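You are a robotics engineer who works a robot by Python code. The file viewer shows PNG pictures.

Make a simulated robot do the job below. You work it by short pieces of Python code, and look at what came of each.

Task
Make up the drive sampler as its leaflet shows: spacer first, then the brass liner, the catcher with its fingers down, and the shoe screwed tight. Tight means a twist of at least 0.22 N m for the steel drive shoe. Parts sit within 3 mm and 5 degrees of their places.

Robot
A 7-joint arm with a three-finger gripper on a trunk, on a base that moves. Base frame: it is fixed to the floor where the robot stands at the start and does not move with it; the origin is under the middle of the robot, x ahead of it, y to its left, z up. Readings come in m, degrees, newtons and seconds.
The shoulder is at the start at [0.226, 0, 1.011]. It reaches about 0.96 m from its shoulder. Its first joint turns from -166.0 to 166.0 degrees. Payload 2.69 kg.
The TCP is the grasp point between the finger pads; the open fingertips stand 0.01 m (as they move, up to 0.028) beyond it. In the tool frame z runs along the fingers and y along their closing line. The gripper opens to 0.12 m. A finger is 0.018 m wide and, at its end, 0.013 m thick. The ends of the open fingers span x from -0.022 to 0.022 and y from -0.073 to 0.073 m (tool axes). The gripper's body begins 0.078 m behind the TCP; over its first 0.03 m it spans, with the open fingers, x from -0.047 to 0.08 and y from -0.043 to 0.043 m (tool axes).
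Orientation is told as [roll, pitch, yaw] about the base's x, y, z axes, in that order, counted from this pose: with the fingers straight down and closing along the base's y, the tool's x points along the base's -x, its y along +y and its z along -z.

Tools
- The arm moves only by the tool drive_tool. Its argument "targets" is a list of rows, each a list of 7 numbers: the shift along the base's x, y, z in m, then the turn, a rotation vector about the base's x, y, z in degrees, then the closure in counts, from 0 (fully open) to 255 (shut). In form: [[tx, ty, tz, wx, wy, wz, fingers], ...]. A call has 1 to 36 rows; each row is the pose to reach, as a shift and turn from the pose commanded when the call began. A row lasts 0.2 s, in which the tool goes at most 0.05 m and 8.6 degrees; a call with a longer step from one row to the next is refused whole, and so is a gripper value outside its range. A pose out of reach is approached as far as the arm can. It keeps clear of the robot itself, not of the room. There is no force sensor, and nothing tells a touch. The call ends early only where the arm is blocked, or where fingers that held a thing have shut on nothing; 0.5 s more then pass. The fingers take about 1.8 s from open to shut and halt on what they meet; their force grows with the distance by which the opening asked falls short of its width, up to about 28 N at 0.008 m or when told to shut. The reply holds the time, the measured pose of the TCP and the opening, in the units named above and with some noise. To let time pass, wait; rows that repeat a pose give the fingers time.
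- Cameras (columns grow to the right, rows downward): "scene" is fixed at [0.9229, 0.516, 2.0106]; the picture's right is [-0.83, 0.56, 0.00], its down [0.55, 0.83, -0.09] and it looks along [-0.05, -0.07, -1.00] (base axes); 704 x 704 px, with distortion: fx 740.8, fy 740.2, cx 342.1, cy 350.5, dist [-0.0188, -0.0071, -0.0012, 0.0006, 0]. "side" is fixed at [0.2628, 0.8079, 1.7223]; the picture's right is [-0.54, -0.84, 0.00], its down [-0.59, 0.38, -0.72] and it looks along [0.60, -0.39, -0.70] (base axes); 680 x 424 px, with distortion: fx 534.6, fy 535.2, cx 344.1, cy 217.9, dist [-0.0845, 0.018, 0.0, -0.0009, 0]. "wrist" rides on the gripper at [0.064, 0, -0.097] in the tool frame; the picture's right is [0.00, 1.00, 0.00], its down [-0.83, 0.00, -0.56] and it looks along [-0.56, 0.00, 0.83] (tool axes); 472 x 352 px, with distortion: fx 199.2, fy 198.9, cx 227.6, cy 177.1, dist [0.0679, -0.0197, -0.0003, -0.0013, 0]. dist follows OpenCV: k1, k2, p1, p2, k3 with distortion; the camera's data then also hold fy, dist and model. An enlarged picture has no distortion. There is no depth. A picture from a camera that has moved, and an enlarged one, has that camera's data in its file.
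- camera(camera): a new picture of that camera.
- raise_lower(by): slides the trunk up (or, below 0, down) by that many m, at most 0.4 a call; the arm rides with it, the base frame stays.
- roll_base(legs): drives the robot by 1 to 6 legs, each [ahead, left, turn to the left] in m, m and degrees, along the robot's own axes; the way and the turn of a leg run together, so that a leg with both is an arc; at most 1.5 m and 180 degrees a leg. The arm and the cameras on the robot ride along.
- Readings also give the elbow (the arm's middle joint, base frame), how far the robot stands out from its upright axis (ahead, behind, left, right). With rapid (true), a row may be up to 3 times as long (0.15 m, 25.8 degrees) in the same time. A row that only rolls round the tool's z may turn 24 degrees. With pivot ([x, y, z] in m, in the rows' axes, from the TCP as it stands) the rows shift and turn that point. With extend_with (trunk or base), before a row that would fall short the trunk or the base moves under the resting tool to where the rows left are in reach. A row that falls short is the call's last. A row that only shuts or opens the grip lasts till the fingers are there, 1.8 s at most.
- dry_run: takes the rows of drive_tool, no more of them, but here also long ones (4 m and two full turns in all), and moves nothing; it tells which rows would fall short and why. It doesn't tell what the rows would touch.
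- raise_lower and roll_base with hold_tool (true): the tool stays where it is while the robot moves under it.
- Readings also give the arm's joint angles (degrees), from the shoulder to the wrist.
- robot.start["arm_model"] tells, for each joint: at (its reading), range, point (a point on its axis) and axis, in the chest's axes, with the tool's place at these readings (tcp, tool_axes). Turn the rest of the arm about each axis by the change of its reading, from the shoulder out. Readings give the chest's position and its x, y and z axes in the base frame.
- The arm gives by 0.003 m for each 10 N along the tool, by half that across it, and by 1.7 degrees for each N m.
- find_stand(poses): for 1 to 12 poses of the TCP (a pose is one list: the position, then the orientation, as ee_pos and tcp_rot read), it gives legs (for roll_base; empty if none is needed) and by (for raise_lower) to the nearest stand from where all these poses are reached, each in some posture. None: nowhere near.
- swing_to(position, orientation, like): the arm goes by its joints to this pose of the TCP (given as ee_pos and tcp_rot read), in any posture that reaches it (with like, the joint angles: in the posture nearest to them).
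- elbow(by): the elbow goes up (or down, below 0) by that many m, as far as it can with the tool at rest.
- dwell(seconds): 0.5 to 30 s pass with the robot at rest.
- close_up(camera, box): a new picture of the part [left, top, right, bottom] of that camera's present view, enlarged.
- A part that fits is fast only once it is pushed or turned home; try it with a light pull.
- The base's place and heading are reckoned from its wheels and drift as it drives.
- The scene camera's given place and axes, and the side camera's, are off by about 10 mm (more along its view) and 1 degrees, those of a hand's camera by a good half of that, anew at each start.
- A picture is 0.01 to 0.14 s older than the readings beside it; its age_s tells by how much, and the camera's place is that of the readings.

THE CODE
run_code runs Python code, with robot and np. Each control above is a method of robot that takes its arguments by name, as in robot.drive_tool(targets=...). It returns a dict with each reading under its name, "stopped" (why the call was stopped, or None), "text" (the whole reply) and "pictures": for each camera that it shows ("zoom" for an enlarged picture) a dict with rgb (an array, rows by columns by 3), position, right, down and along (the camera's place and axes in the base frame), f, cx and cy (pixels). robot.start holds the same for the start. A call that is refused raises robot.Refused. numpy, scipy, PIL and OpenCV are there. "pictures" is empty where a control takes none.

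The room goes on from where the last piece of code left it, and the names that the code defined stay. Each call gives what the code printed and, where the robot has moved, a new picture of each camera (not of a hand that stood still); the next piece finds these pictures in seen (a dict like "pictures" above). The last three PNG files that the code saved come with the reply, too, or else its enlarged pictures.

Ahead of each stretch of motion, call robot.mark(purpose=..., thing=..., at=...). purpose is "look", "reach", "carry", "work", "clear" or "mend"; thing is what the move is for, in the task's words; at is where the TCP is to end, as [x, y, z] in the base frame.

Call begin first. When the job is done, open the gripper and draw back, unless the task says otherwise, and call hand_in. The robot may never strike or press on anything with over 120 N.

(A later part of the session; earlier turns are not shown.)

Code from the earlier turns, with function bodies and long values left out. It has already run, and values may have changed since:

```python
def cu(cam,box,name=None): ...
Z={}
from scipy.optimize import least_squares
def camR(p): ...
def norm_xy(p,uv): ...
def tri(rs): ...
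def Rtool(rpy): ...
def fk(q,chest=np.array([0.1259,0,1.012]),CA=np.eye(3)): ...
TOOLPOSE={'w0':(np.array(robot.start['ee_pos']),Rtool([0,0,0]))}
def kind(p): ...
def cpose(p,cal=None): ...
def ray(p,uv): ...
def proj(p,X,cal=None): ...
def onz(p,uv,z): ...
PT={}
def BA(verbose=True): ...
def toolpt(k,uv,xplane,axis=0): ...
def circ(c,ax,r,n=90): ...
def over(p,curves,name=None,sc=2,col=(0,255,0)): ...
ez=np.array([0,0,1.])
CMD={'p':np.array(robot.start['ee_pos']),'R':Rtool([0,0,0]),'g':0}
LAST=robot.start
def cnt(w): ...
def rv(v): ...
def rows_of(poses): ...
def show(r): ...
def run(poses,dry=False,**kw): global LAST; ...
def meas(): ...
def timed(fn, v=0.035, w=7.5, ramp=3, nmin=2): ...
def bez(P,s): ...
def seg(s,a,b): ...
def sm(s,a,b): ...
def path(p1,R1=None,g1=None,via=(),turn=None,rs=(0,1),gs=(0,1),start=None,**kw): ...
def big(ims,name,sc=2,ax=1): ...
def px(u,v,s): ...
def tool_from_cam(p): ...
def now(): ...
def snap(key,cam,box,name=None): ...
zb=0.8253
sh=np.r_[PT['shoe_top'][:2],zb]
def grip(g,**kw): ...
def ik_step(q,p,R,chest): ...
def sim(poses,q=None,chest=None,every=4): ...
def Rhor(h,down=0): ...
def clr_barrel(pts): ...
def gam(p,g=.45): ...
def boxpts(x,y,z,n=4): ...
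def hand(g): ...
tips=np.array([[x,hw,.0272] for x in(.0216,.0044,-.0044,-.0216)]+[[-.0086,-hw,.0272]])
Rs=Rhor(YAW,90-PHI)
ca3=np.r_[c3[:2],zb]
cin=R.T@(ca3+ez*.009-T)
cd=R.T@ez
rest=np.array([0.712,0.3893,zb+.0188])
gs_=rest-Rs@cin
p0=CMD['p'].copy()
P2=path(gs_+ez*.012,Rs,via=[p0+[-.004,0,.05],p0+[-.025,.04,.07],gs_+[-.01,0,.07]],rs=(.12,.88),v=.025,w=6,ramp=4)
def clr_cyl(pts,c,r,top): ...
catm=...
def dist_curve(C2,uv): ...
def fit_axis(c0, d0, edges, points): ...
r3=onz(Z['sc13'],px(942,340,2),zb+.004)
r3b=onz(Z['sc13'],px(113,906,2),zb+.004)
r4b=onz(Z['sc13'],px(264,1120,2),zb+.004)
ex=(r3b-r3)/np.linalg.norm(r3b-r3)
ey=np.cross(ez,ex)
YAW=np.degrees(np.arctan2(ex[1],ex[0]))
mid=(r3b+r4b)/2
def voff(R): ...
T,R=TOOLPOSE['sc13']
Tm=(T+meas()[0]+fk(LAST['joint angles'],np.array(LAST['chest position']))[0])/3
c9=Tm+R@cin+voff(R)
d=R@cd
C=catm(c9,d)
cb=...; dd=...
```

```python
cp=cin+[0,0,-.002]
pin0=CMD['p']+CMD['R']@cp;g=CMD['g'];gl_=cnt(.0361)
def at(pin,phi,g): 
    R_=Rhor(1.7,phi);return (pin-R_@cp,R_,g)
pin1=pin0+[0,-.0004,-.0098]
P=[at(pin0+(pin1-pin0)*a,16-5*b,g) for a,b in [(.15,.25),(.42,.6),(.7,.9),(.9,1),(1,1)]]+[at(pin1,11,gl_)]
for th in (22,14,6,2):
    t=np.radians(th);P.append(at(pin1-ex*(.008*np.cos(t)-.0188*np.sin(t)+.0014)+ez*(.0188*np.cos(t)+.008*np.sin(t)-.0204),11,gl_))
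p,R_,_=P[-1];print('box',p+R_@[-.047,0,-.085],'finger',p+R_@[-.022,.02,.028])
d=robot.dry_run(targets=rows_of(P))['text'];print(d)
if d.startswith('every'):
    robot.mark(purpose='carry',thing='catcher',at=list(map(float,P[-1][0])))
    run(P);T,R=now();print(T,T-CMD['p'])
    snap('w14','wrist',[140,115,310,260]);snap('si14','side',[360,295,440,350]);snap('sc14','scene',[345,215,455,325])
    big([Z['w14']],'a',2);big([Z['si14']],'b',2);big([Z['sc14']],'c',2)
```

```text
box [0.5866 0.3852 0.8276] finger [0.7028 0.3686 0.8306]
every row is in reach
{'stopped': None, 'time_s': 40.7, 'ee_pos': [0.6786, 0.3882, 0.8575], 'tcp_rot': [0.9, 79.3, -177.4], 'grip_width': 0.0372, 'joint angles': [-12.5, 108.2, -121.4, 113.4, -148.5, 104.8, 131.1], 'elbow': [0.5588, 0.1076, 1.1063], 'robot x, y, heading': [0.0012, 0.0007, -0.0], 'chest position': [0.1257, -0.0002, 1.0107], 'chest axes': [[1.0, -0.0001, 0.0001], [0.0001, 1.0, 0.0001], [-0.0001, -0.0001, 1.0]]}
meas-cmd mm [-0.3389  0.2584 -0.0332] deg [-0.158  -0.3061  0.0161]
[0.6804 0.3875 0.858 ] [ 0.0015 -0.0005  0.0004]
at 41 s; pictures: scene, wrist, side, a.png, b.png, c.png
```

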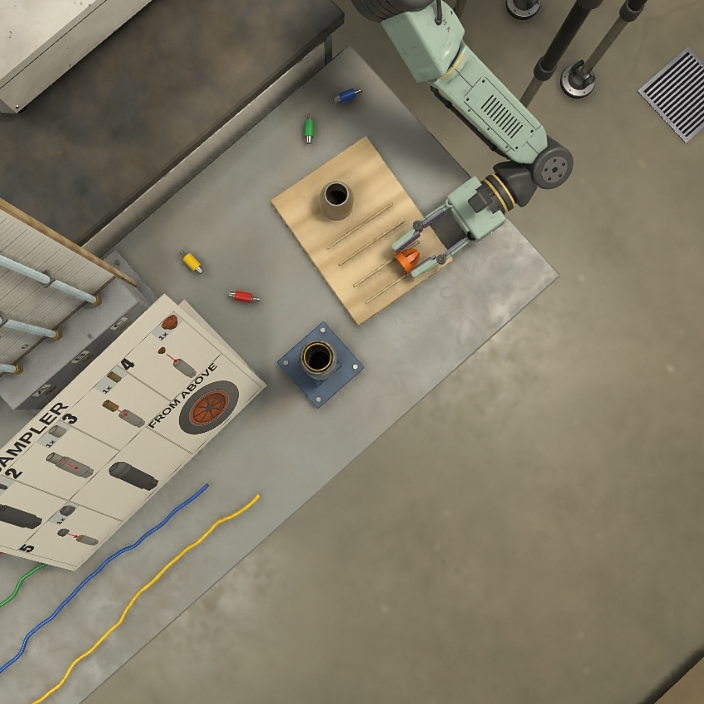

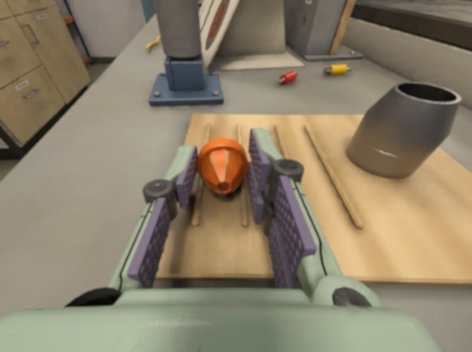

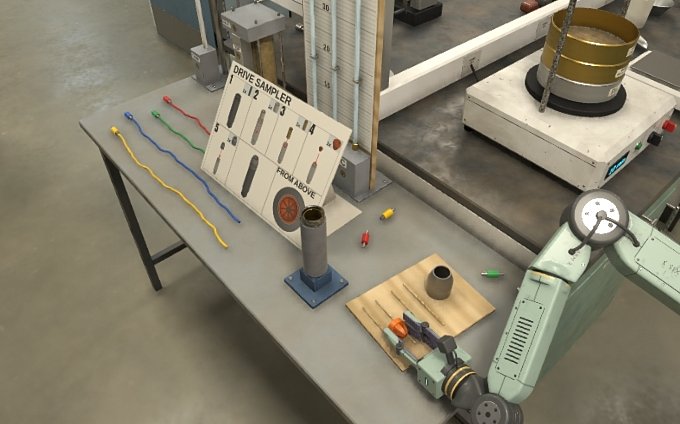

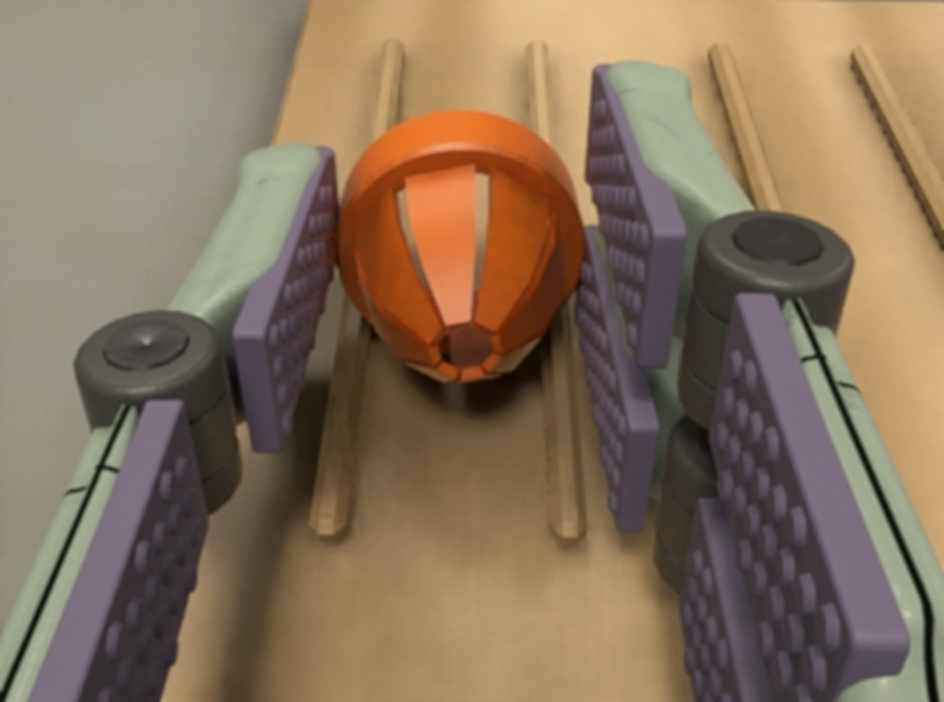

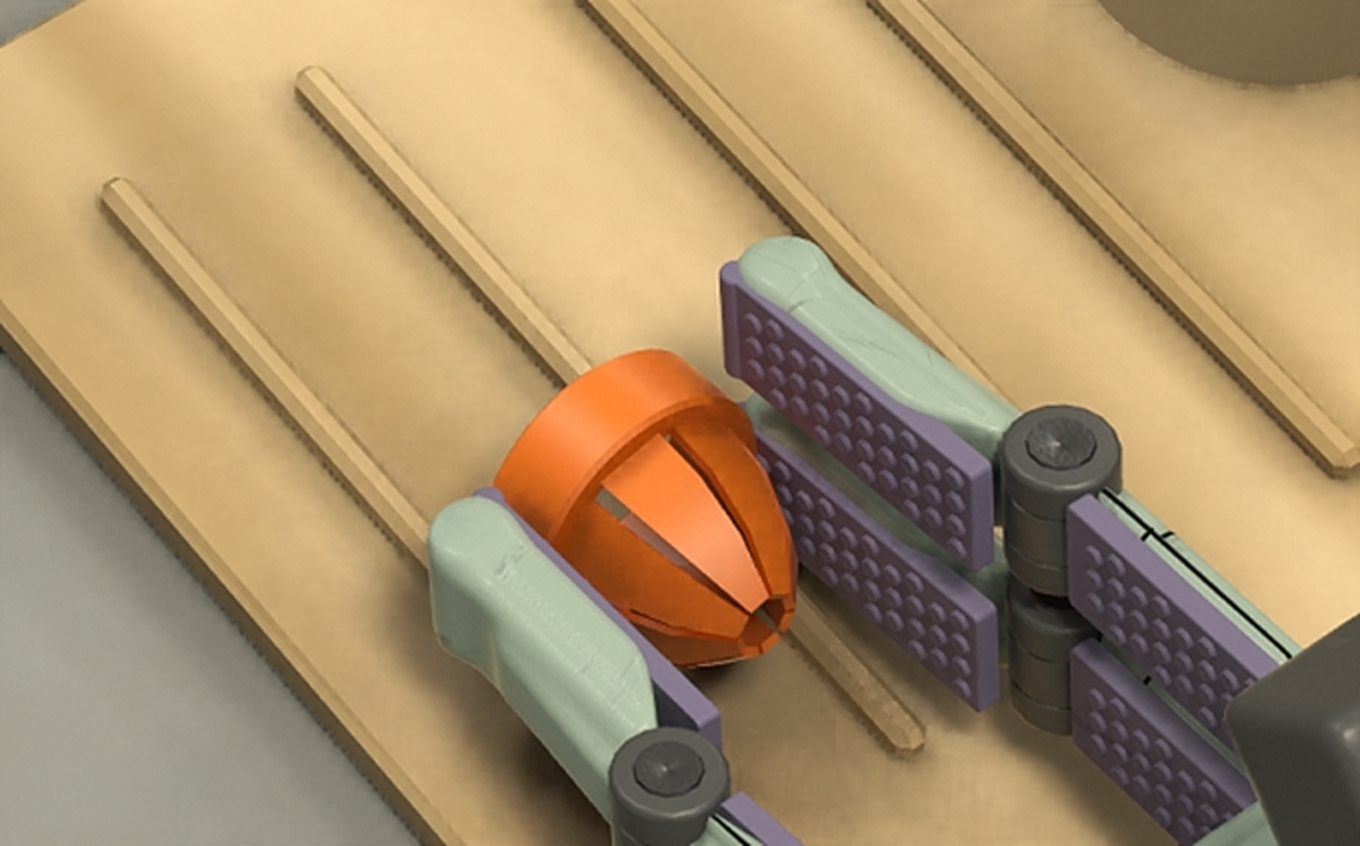

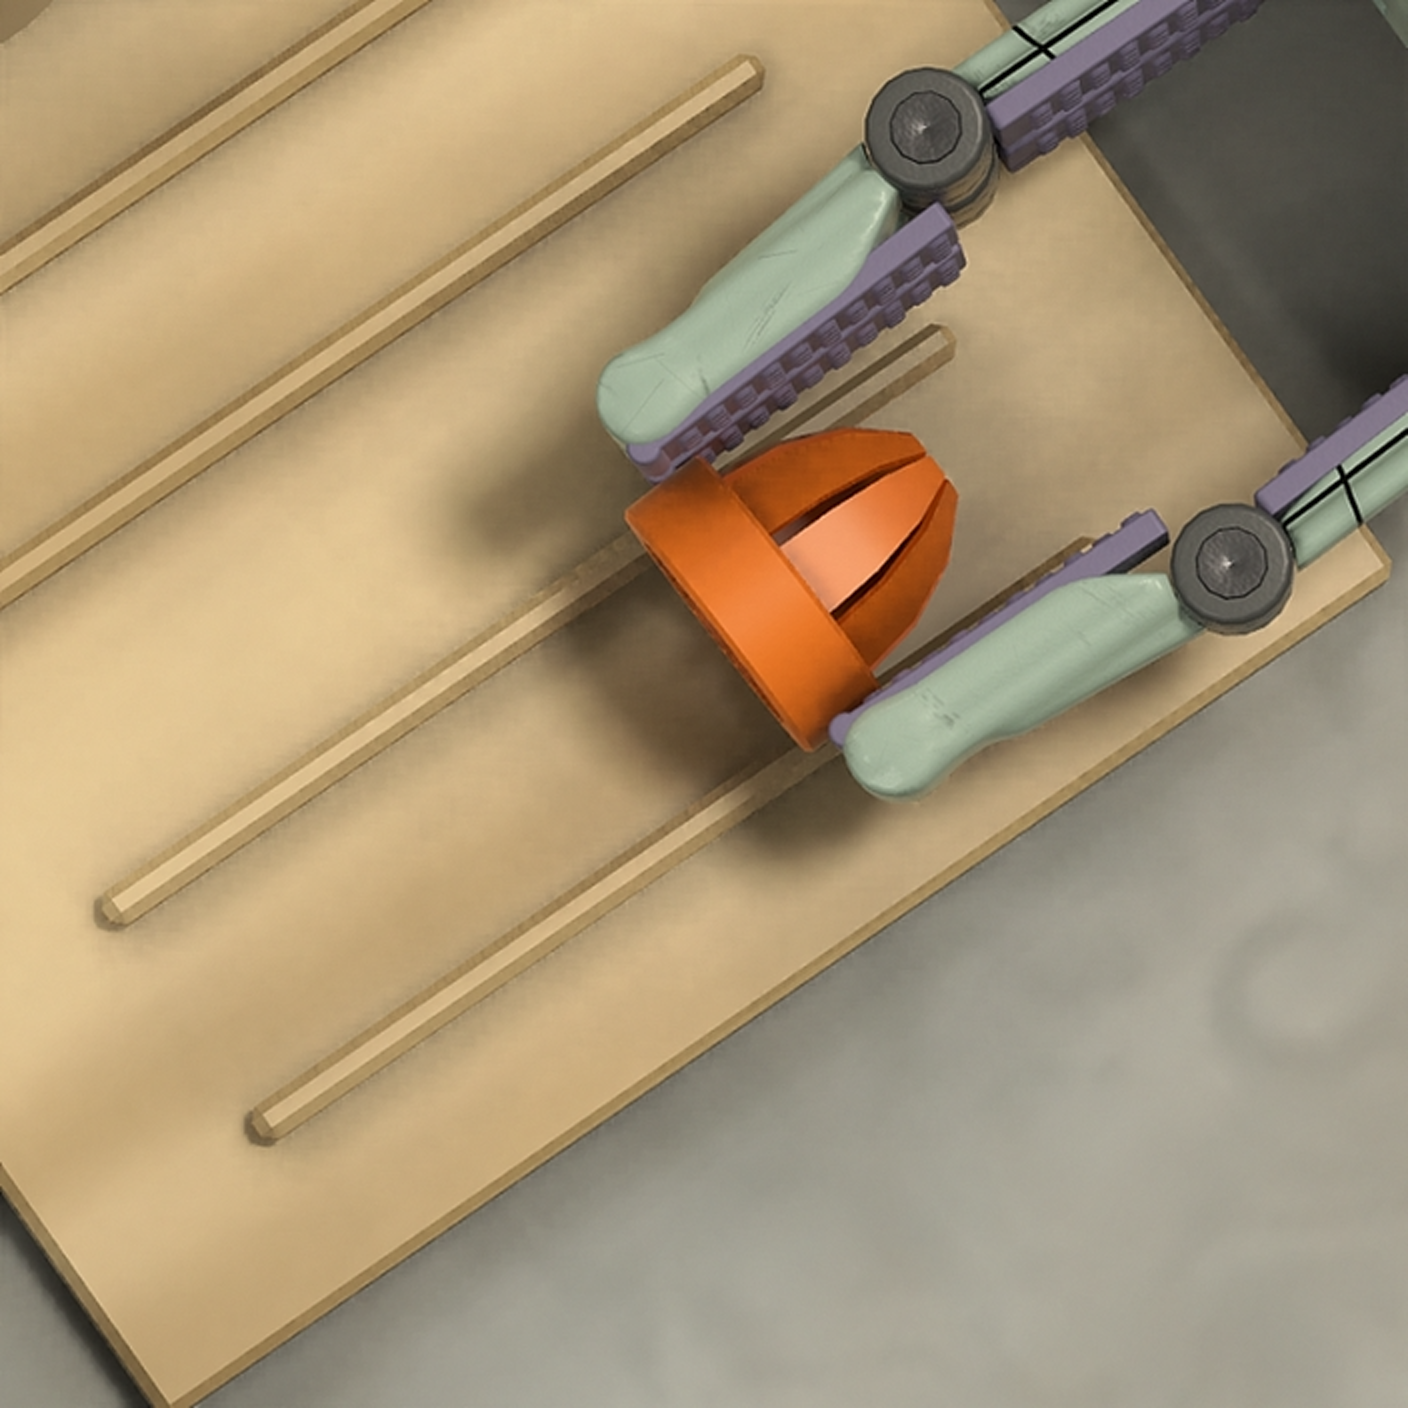

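```python
robot.mark(purpose='clear',thing='catcher',at=list(map(float,CMD['p'])))
grip(cnt(.054))
snap('w15','wrist',[140,115,310,260]);snap('si15','side',[360,295,440,350]);snap('sc15','scene',[345,215,455,325])
big([Z['w15']],'a',2);big([Z['si15']],'b',2);big([Z['sc15']],'c',2)
```

```text
{'stopped': None, 'time_s': 41.5, 'ee_pos': [0.6782, 0.3881, 0.8565], 'tcp_rot': [1.0, 79.2, -177.2], 'grip_width': 0.0539, 'joint angles': [-12.6, 108.1, -121.5, 113.4, -148.6, 104.8, 131.2], 'elbow': [0.5615, 0.1062, 1.1037], 'robot x, y, heading': [0.0012, 0.0007, -0.0], 'chest position': [0.1258, -0.0001, 1.0107], 'chest axes': [[1.0, 0.0, 0.0], [0.0, 1.0, 0.0], [0.0, 0.0, 1.0]]}
meas-cmd mm [-0.7389  0.1584 -1.0332] deg [-0.1811 -0.2073  0.118 ]
at 42 s; pictures: scene, wrist, side, a.png, b.png, c.png
```

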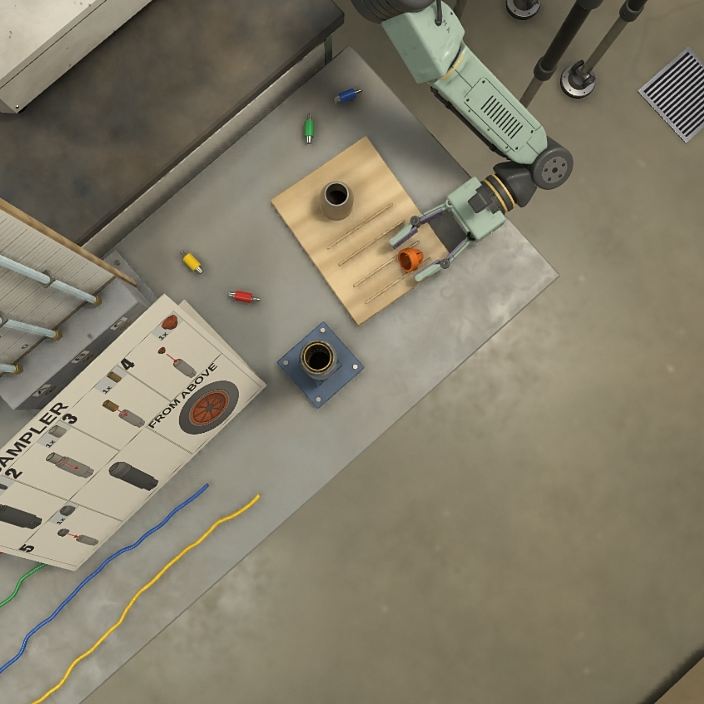

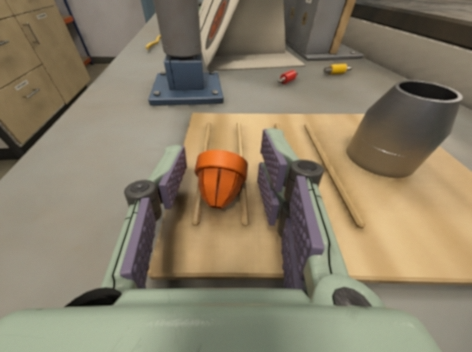

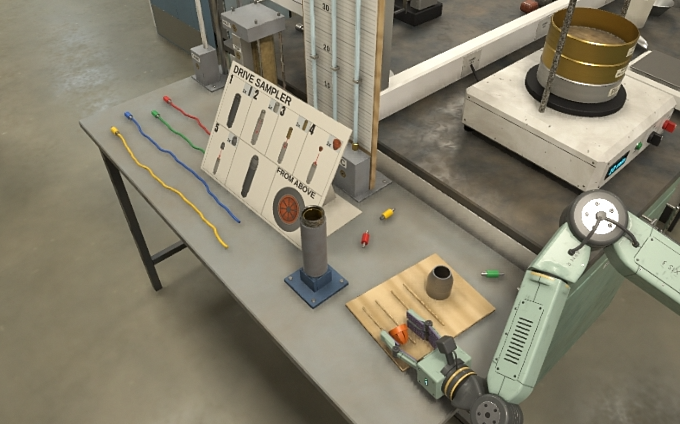

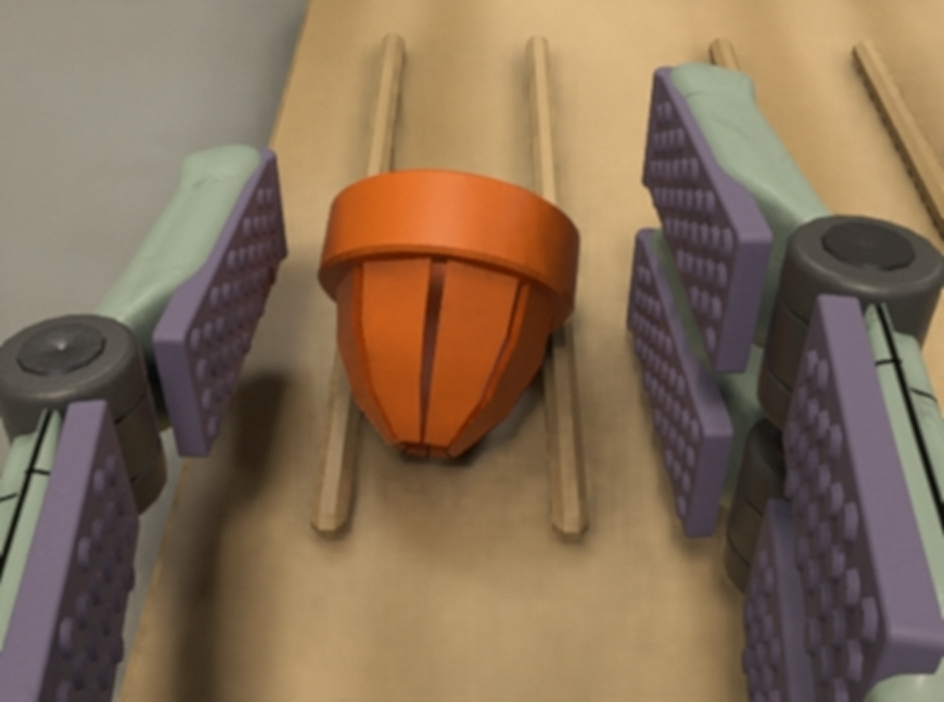

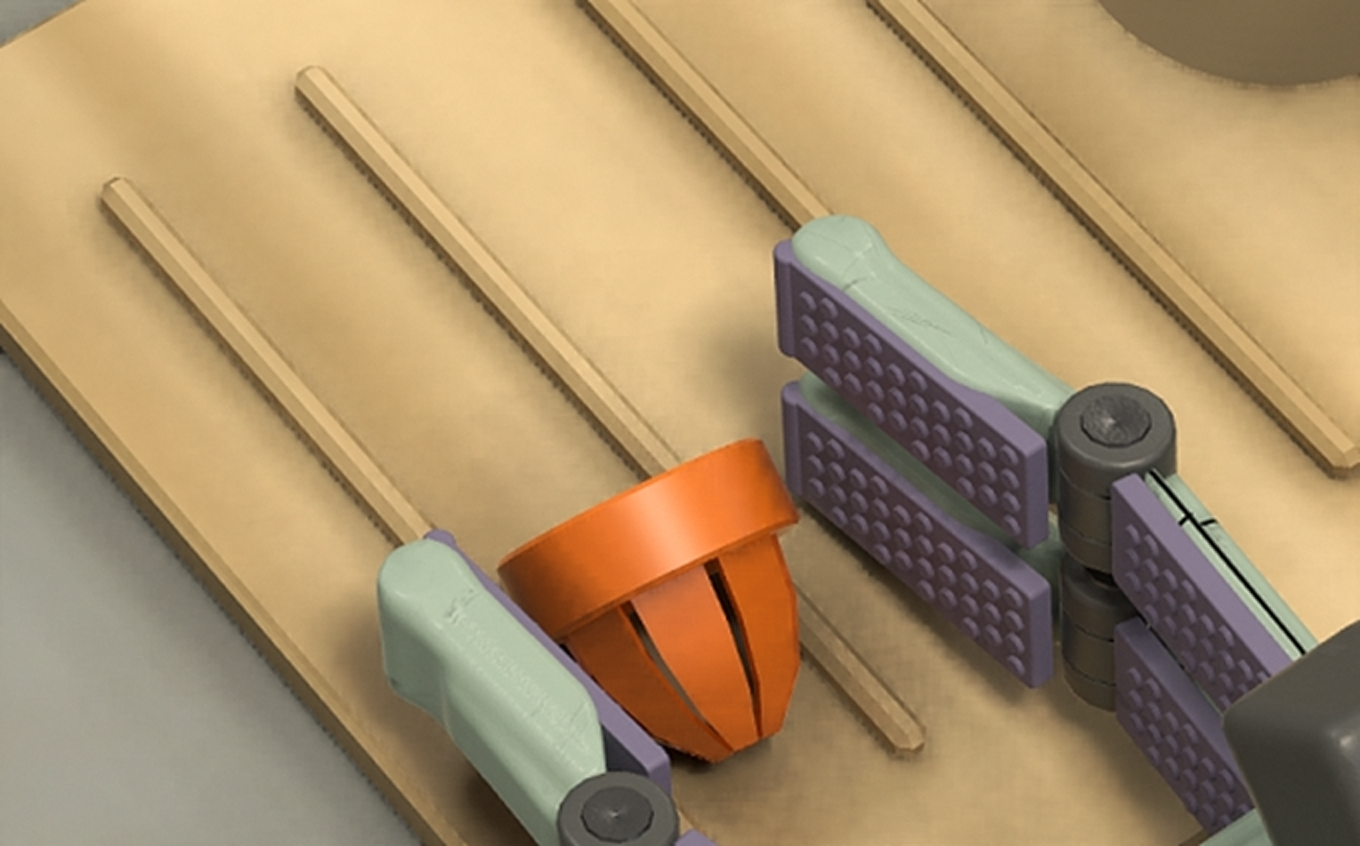

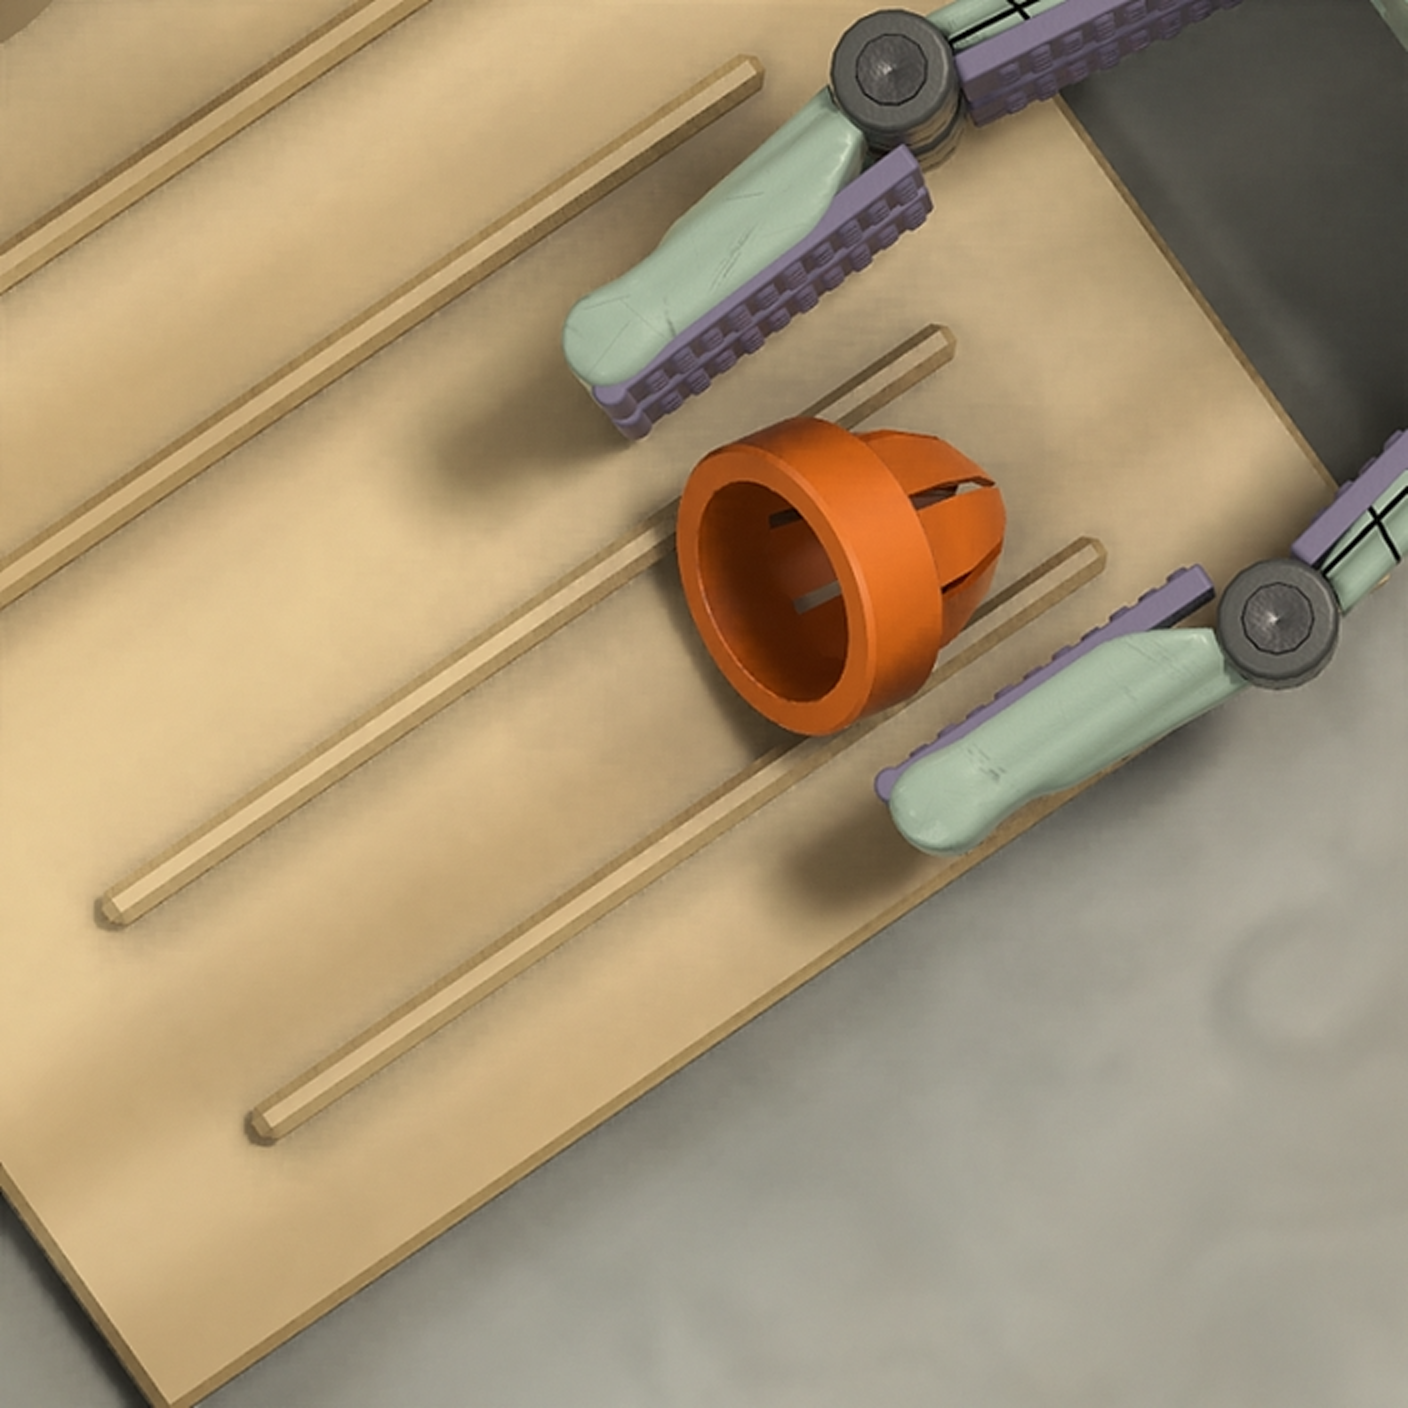

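```python
snap('w16','wrist',[140,115,310,260]);snap('si16','side',[360,295,440,350]);snap('sc16','scene',[345,215,455,325])
print('changed px',(np.abs(Z['sc16']['rgb'].astype(int)-Z['sc15']['rgb']).max(2)>40).sum())
d0=np.array([-.85,.15,-.5]);d0/=np.linalg.norm(d0)
cb,dd=fit_axis(np.array([0.70,0.388,0.848]),d0,[
 ('sc15',2,0.0,.0139,[(698,540),(712,495),(745,482),(800,513),(838,582),(847,640),(835,688),(806,702),(755,677),(712,610)]),
 ('sc15',2,0.0005,.0188,[(677,535),(690,605),(735,683),(775,722),(815,736),(690,475)]),
 ('sc15',2,0.0115,.0188,[(850,432),(905,490),(935,560),(942,620)]),
 ('si15',2,0.0005,.0188,[(500,566),(630,488),(757,440)]),('si15',2,0.0115,.0188,[(797,520),(680,570),(556,638)])],[])
print(cb,dd,'elev',np.degrees(np.arcsin(dd[2])),'head',np.degrees(np.arctan2(-dd[1],-dd[0])))
C=catm(cb+dd*.009,dd);print('low',C[1][:,2].min()-zb)
T,R=TOOLPOSE['w16']
over(Z['w16'],[c-voff(R)*.7 for c in C],'a',2);over(Z['si16'],C,'b',2);over(Z['sc16'],C,'c',2);
```

```text
changed px 1439
rms 1.034324214464424
[0.7006 0.3891 0.8485] [-0.9048  0.078  -0.4186] elev -24.746297765167032 head -4.929852126735831
low 0.0011120254788522521
at 42 s; pictures: a.png, b.png, c.png
```

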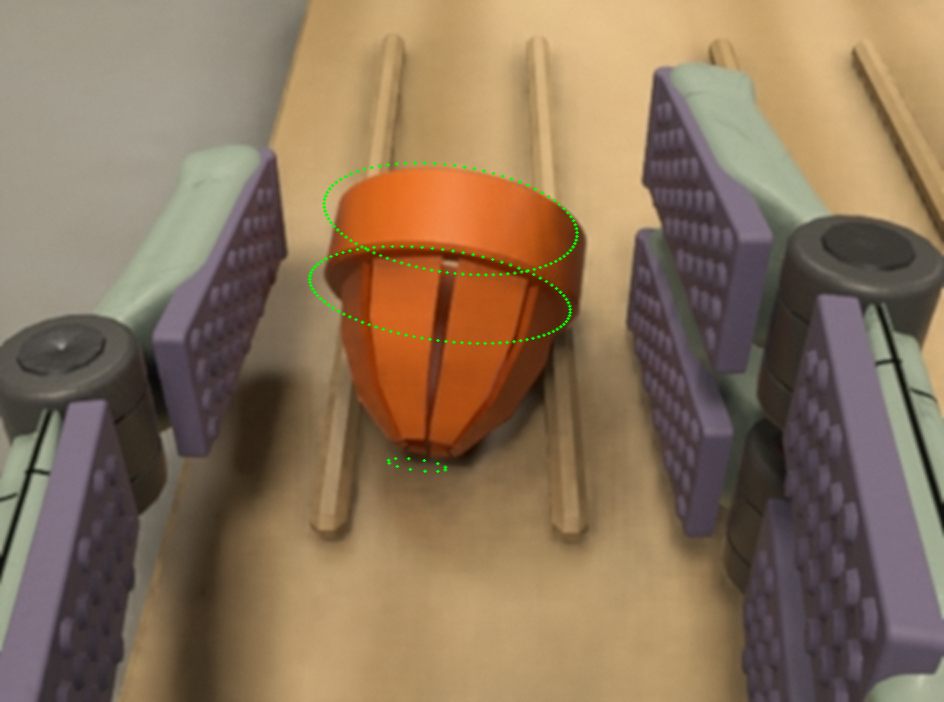

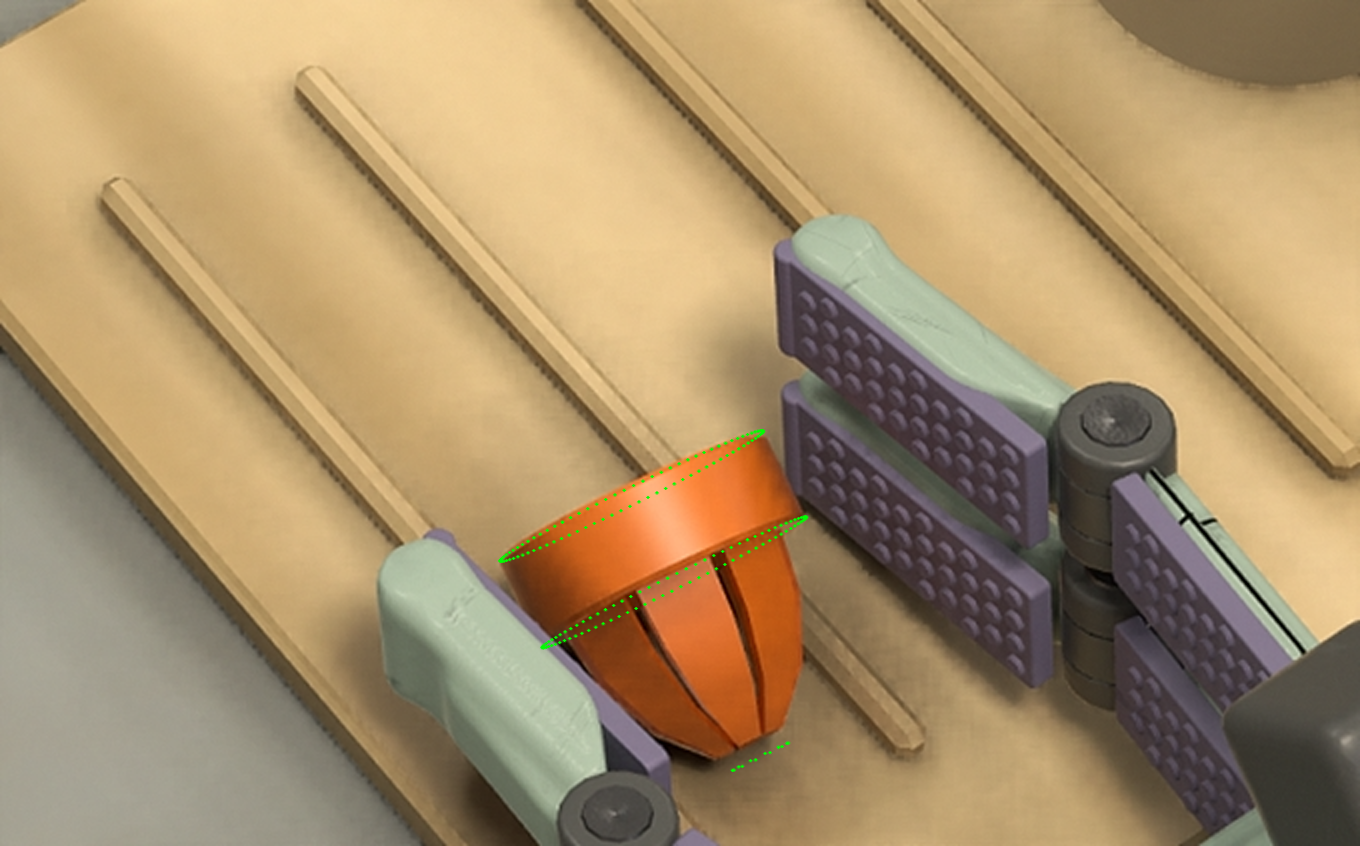

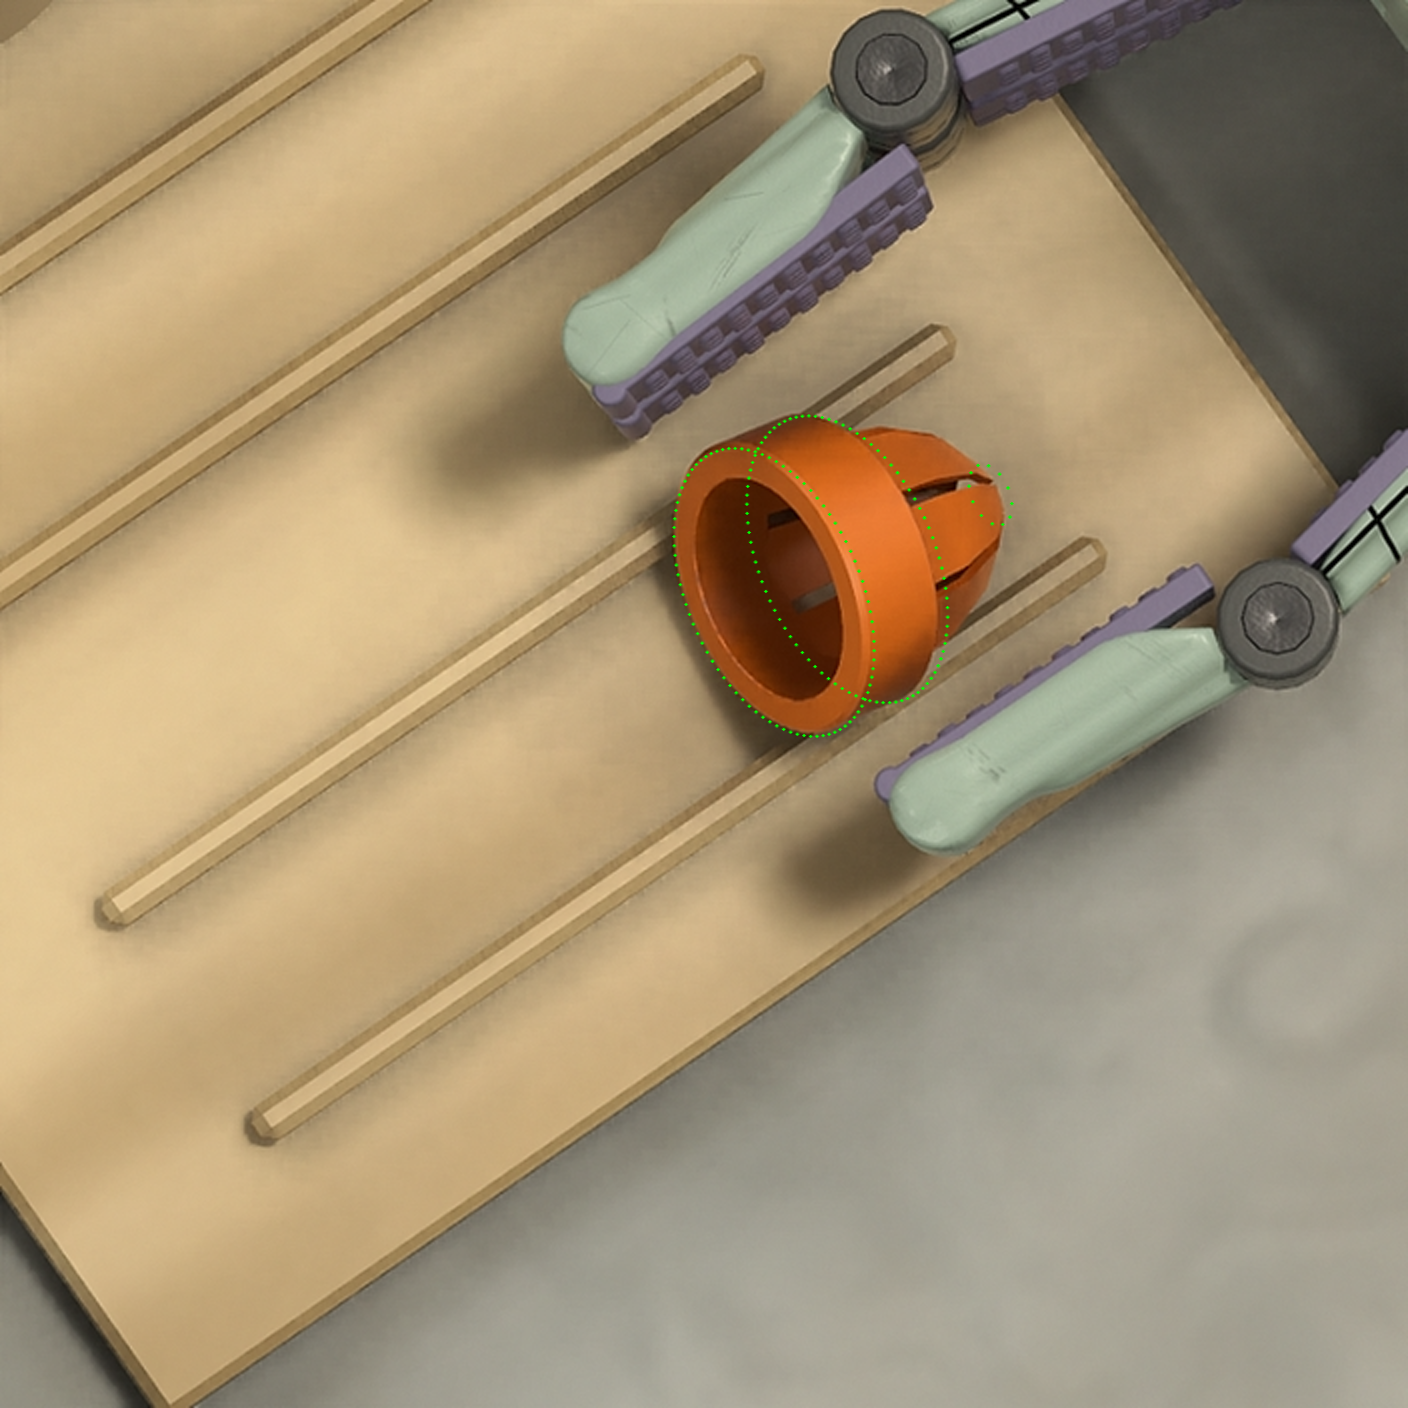

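```python
cb=np.array([0.7011,0.3887,0.8484]);HC=-6.5;dd=-rv([0,0,HC])@np.array([np.cos(np.radians(24)),0,np.sin(np.radians(24))])
Rg=Rhor(HC,90);bin_=np.array([-.0042,0,.021]);g2=cb-Rg@bin_+[.0004,.0003,.0007]
p0=CMD['p'].copy()
P=path(g2,Rg,via=[p0+[0,0,.03],g2+[-.003,0,.035],g2+[0,0,.025]],rs=(.02,.8),v=.012,w=6.5,ramp=3)
print([round(float((p+hand(g)[:128]@R_.T)[:,2].min()-zb),3) for p,R_,g in P])
d=robot.dry_run(targets=rows_of(P))['text'];print(len(P),d)
if d.startswith('every'):
    robot.mark(purpose='reach',thing='catcher',at=list(map(float,g2)))
    run(P);T,R=now();print(T,T-CMD['p'])
    snap('w17','wrist',[150,115,300,227]);snap('si17','side',[360,295,440,350]);snap('sc17','scene',[345,215,455,325])
    def catm(b,d): return [circ(b,d,.0188),circ(b,d,.0139),circ(b+d*.0113,d,.0188),circ(b+d*.033,d,.004,12)]
    C=catm(cb,dd)+[T+tips@R.T]
    over(Z['w17'],C,'a',3);over(Z['si17'],C,'b',2);over(Z['sc17'],C,'c',2)
```

```text
[0.008, 0.013, 0.019, 0.022, 0.024, 0.025, 0.027, 0.028, 0.029, 0.031, 0.032, 0.034, 0.035, 0.036, 0.034, 0.025, 0.02, 0.017]
18 every row is in reach
{'stopped': None, 'time_s': 45.8, 'ee_pos': [0.7058, 0.3874, 0.8699], 'tcp_rot': [0.0, -0.1, 173.7], 'grip_width': 0.0539, 'joint angles': [-2.6, 99.1, -87.9, 71.9, -81.9, 94.8, 81.3], 'elbow': [0.5784, 0.0508, 1.0708], 'robot x, y, heading': [0.0012, 0.0007, -0.0], 'chest position': [0.1258, -0.0001, 1.0102], 'chest axes': [[1.0, 0.0, 0.0], [0.0, 1.0, 0.0], [0.0, 0.0, 1.0]]}
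meas-cmd mm [ 0.127  -1.1245 -0.2   ] deg [0.0111 0.0994 0.2   ]
[0.7059 0.3876 0.8695] [ 0.0003 -0.0009 -0.0006]
at 46 s; pictures: scene, wrist, side, a.png, b.png, c.png
```

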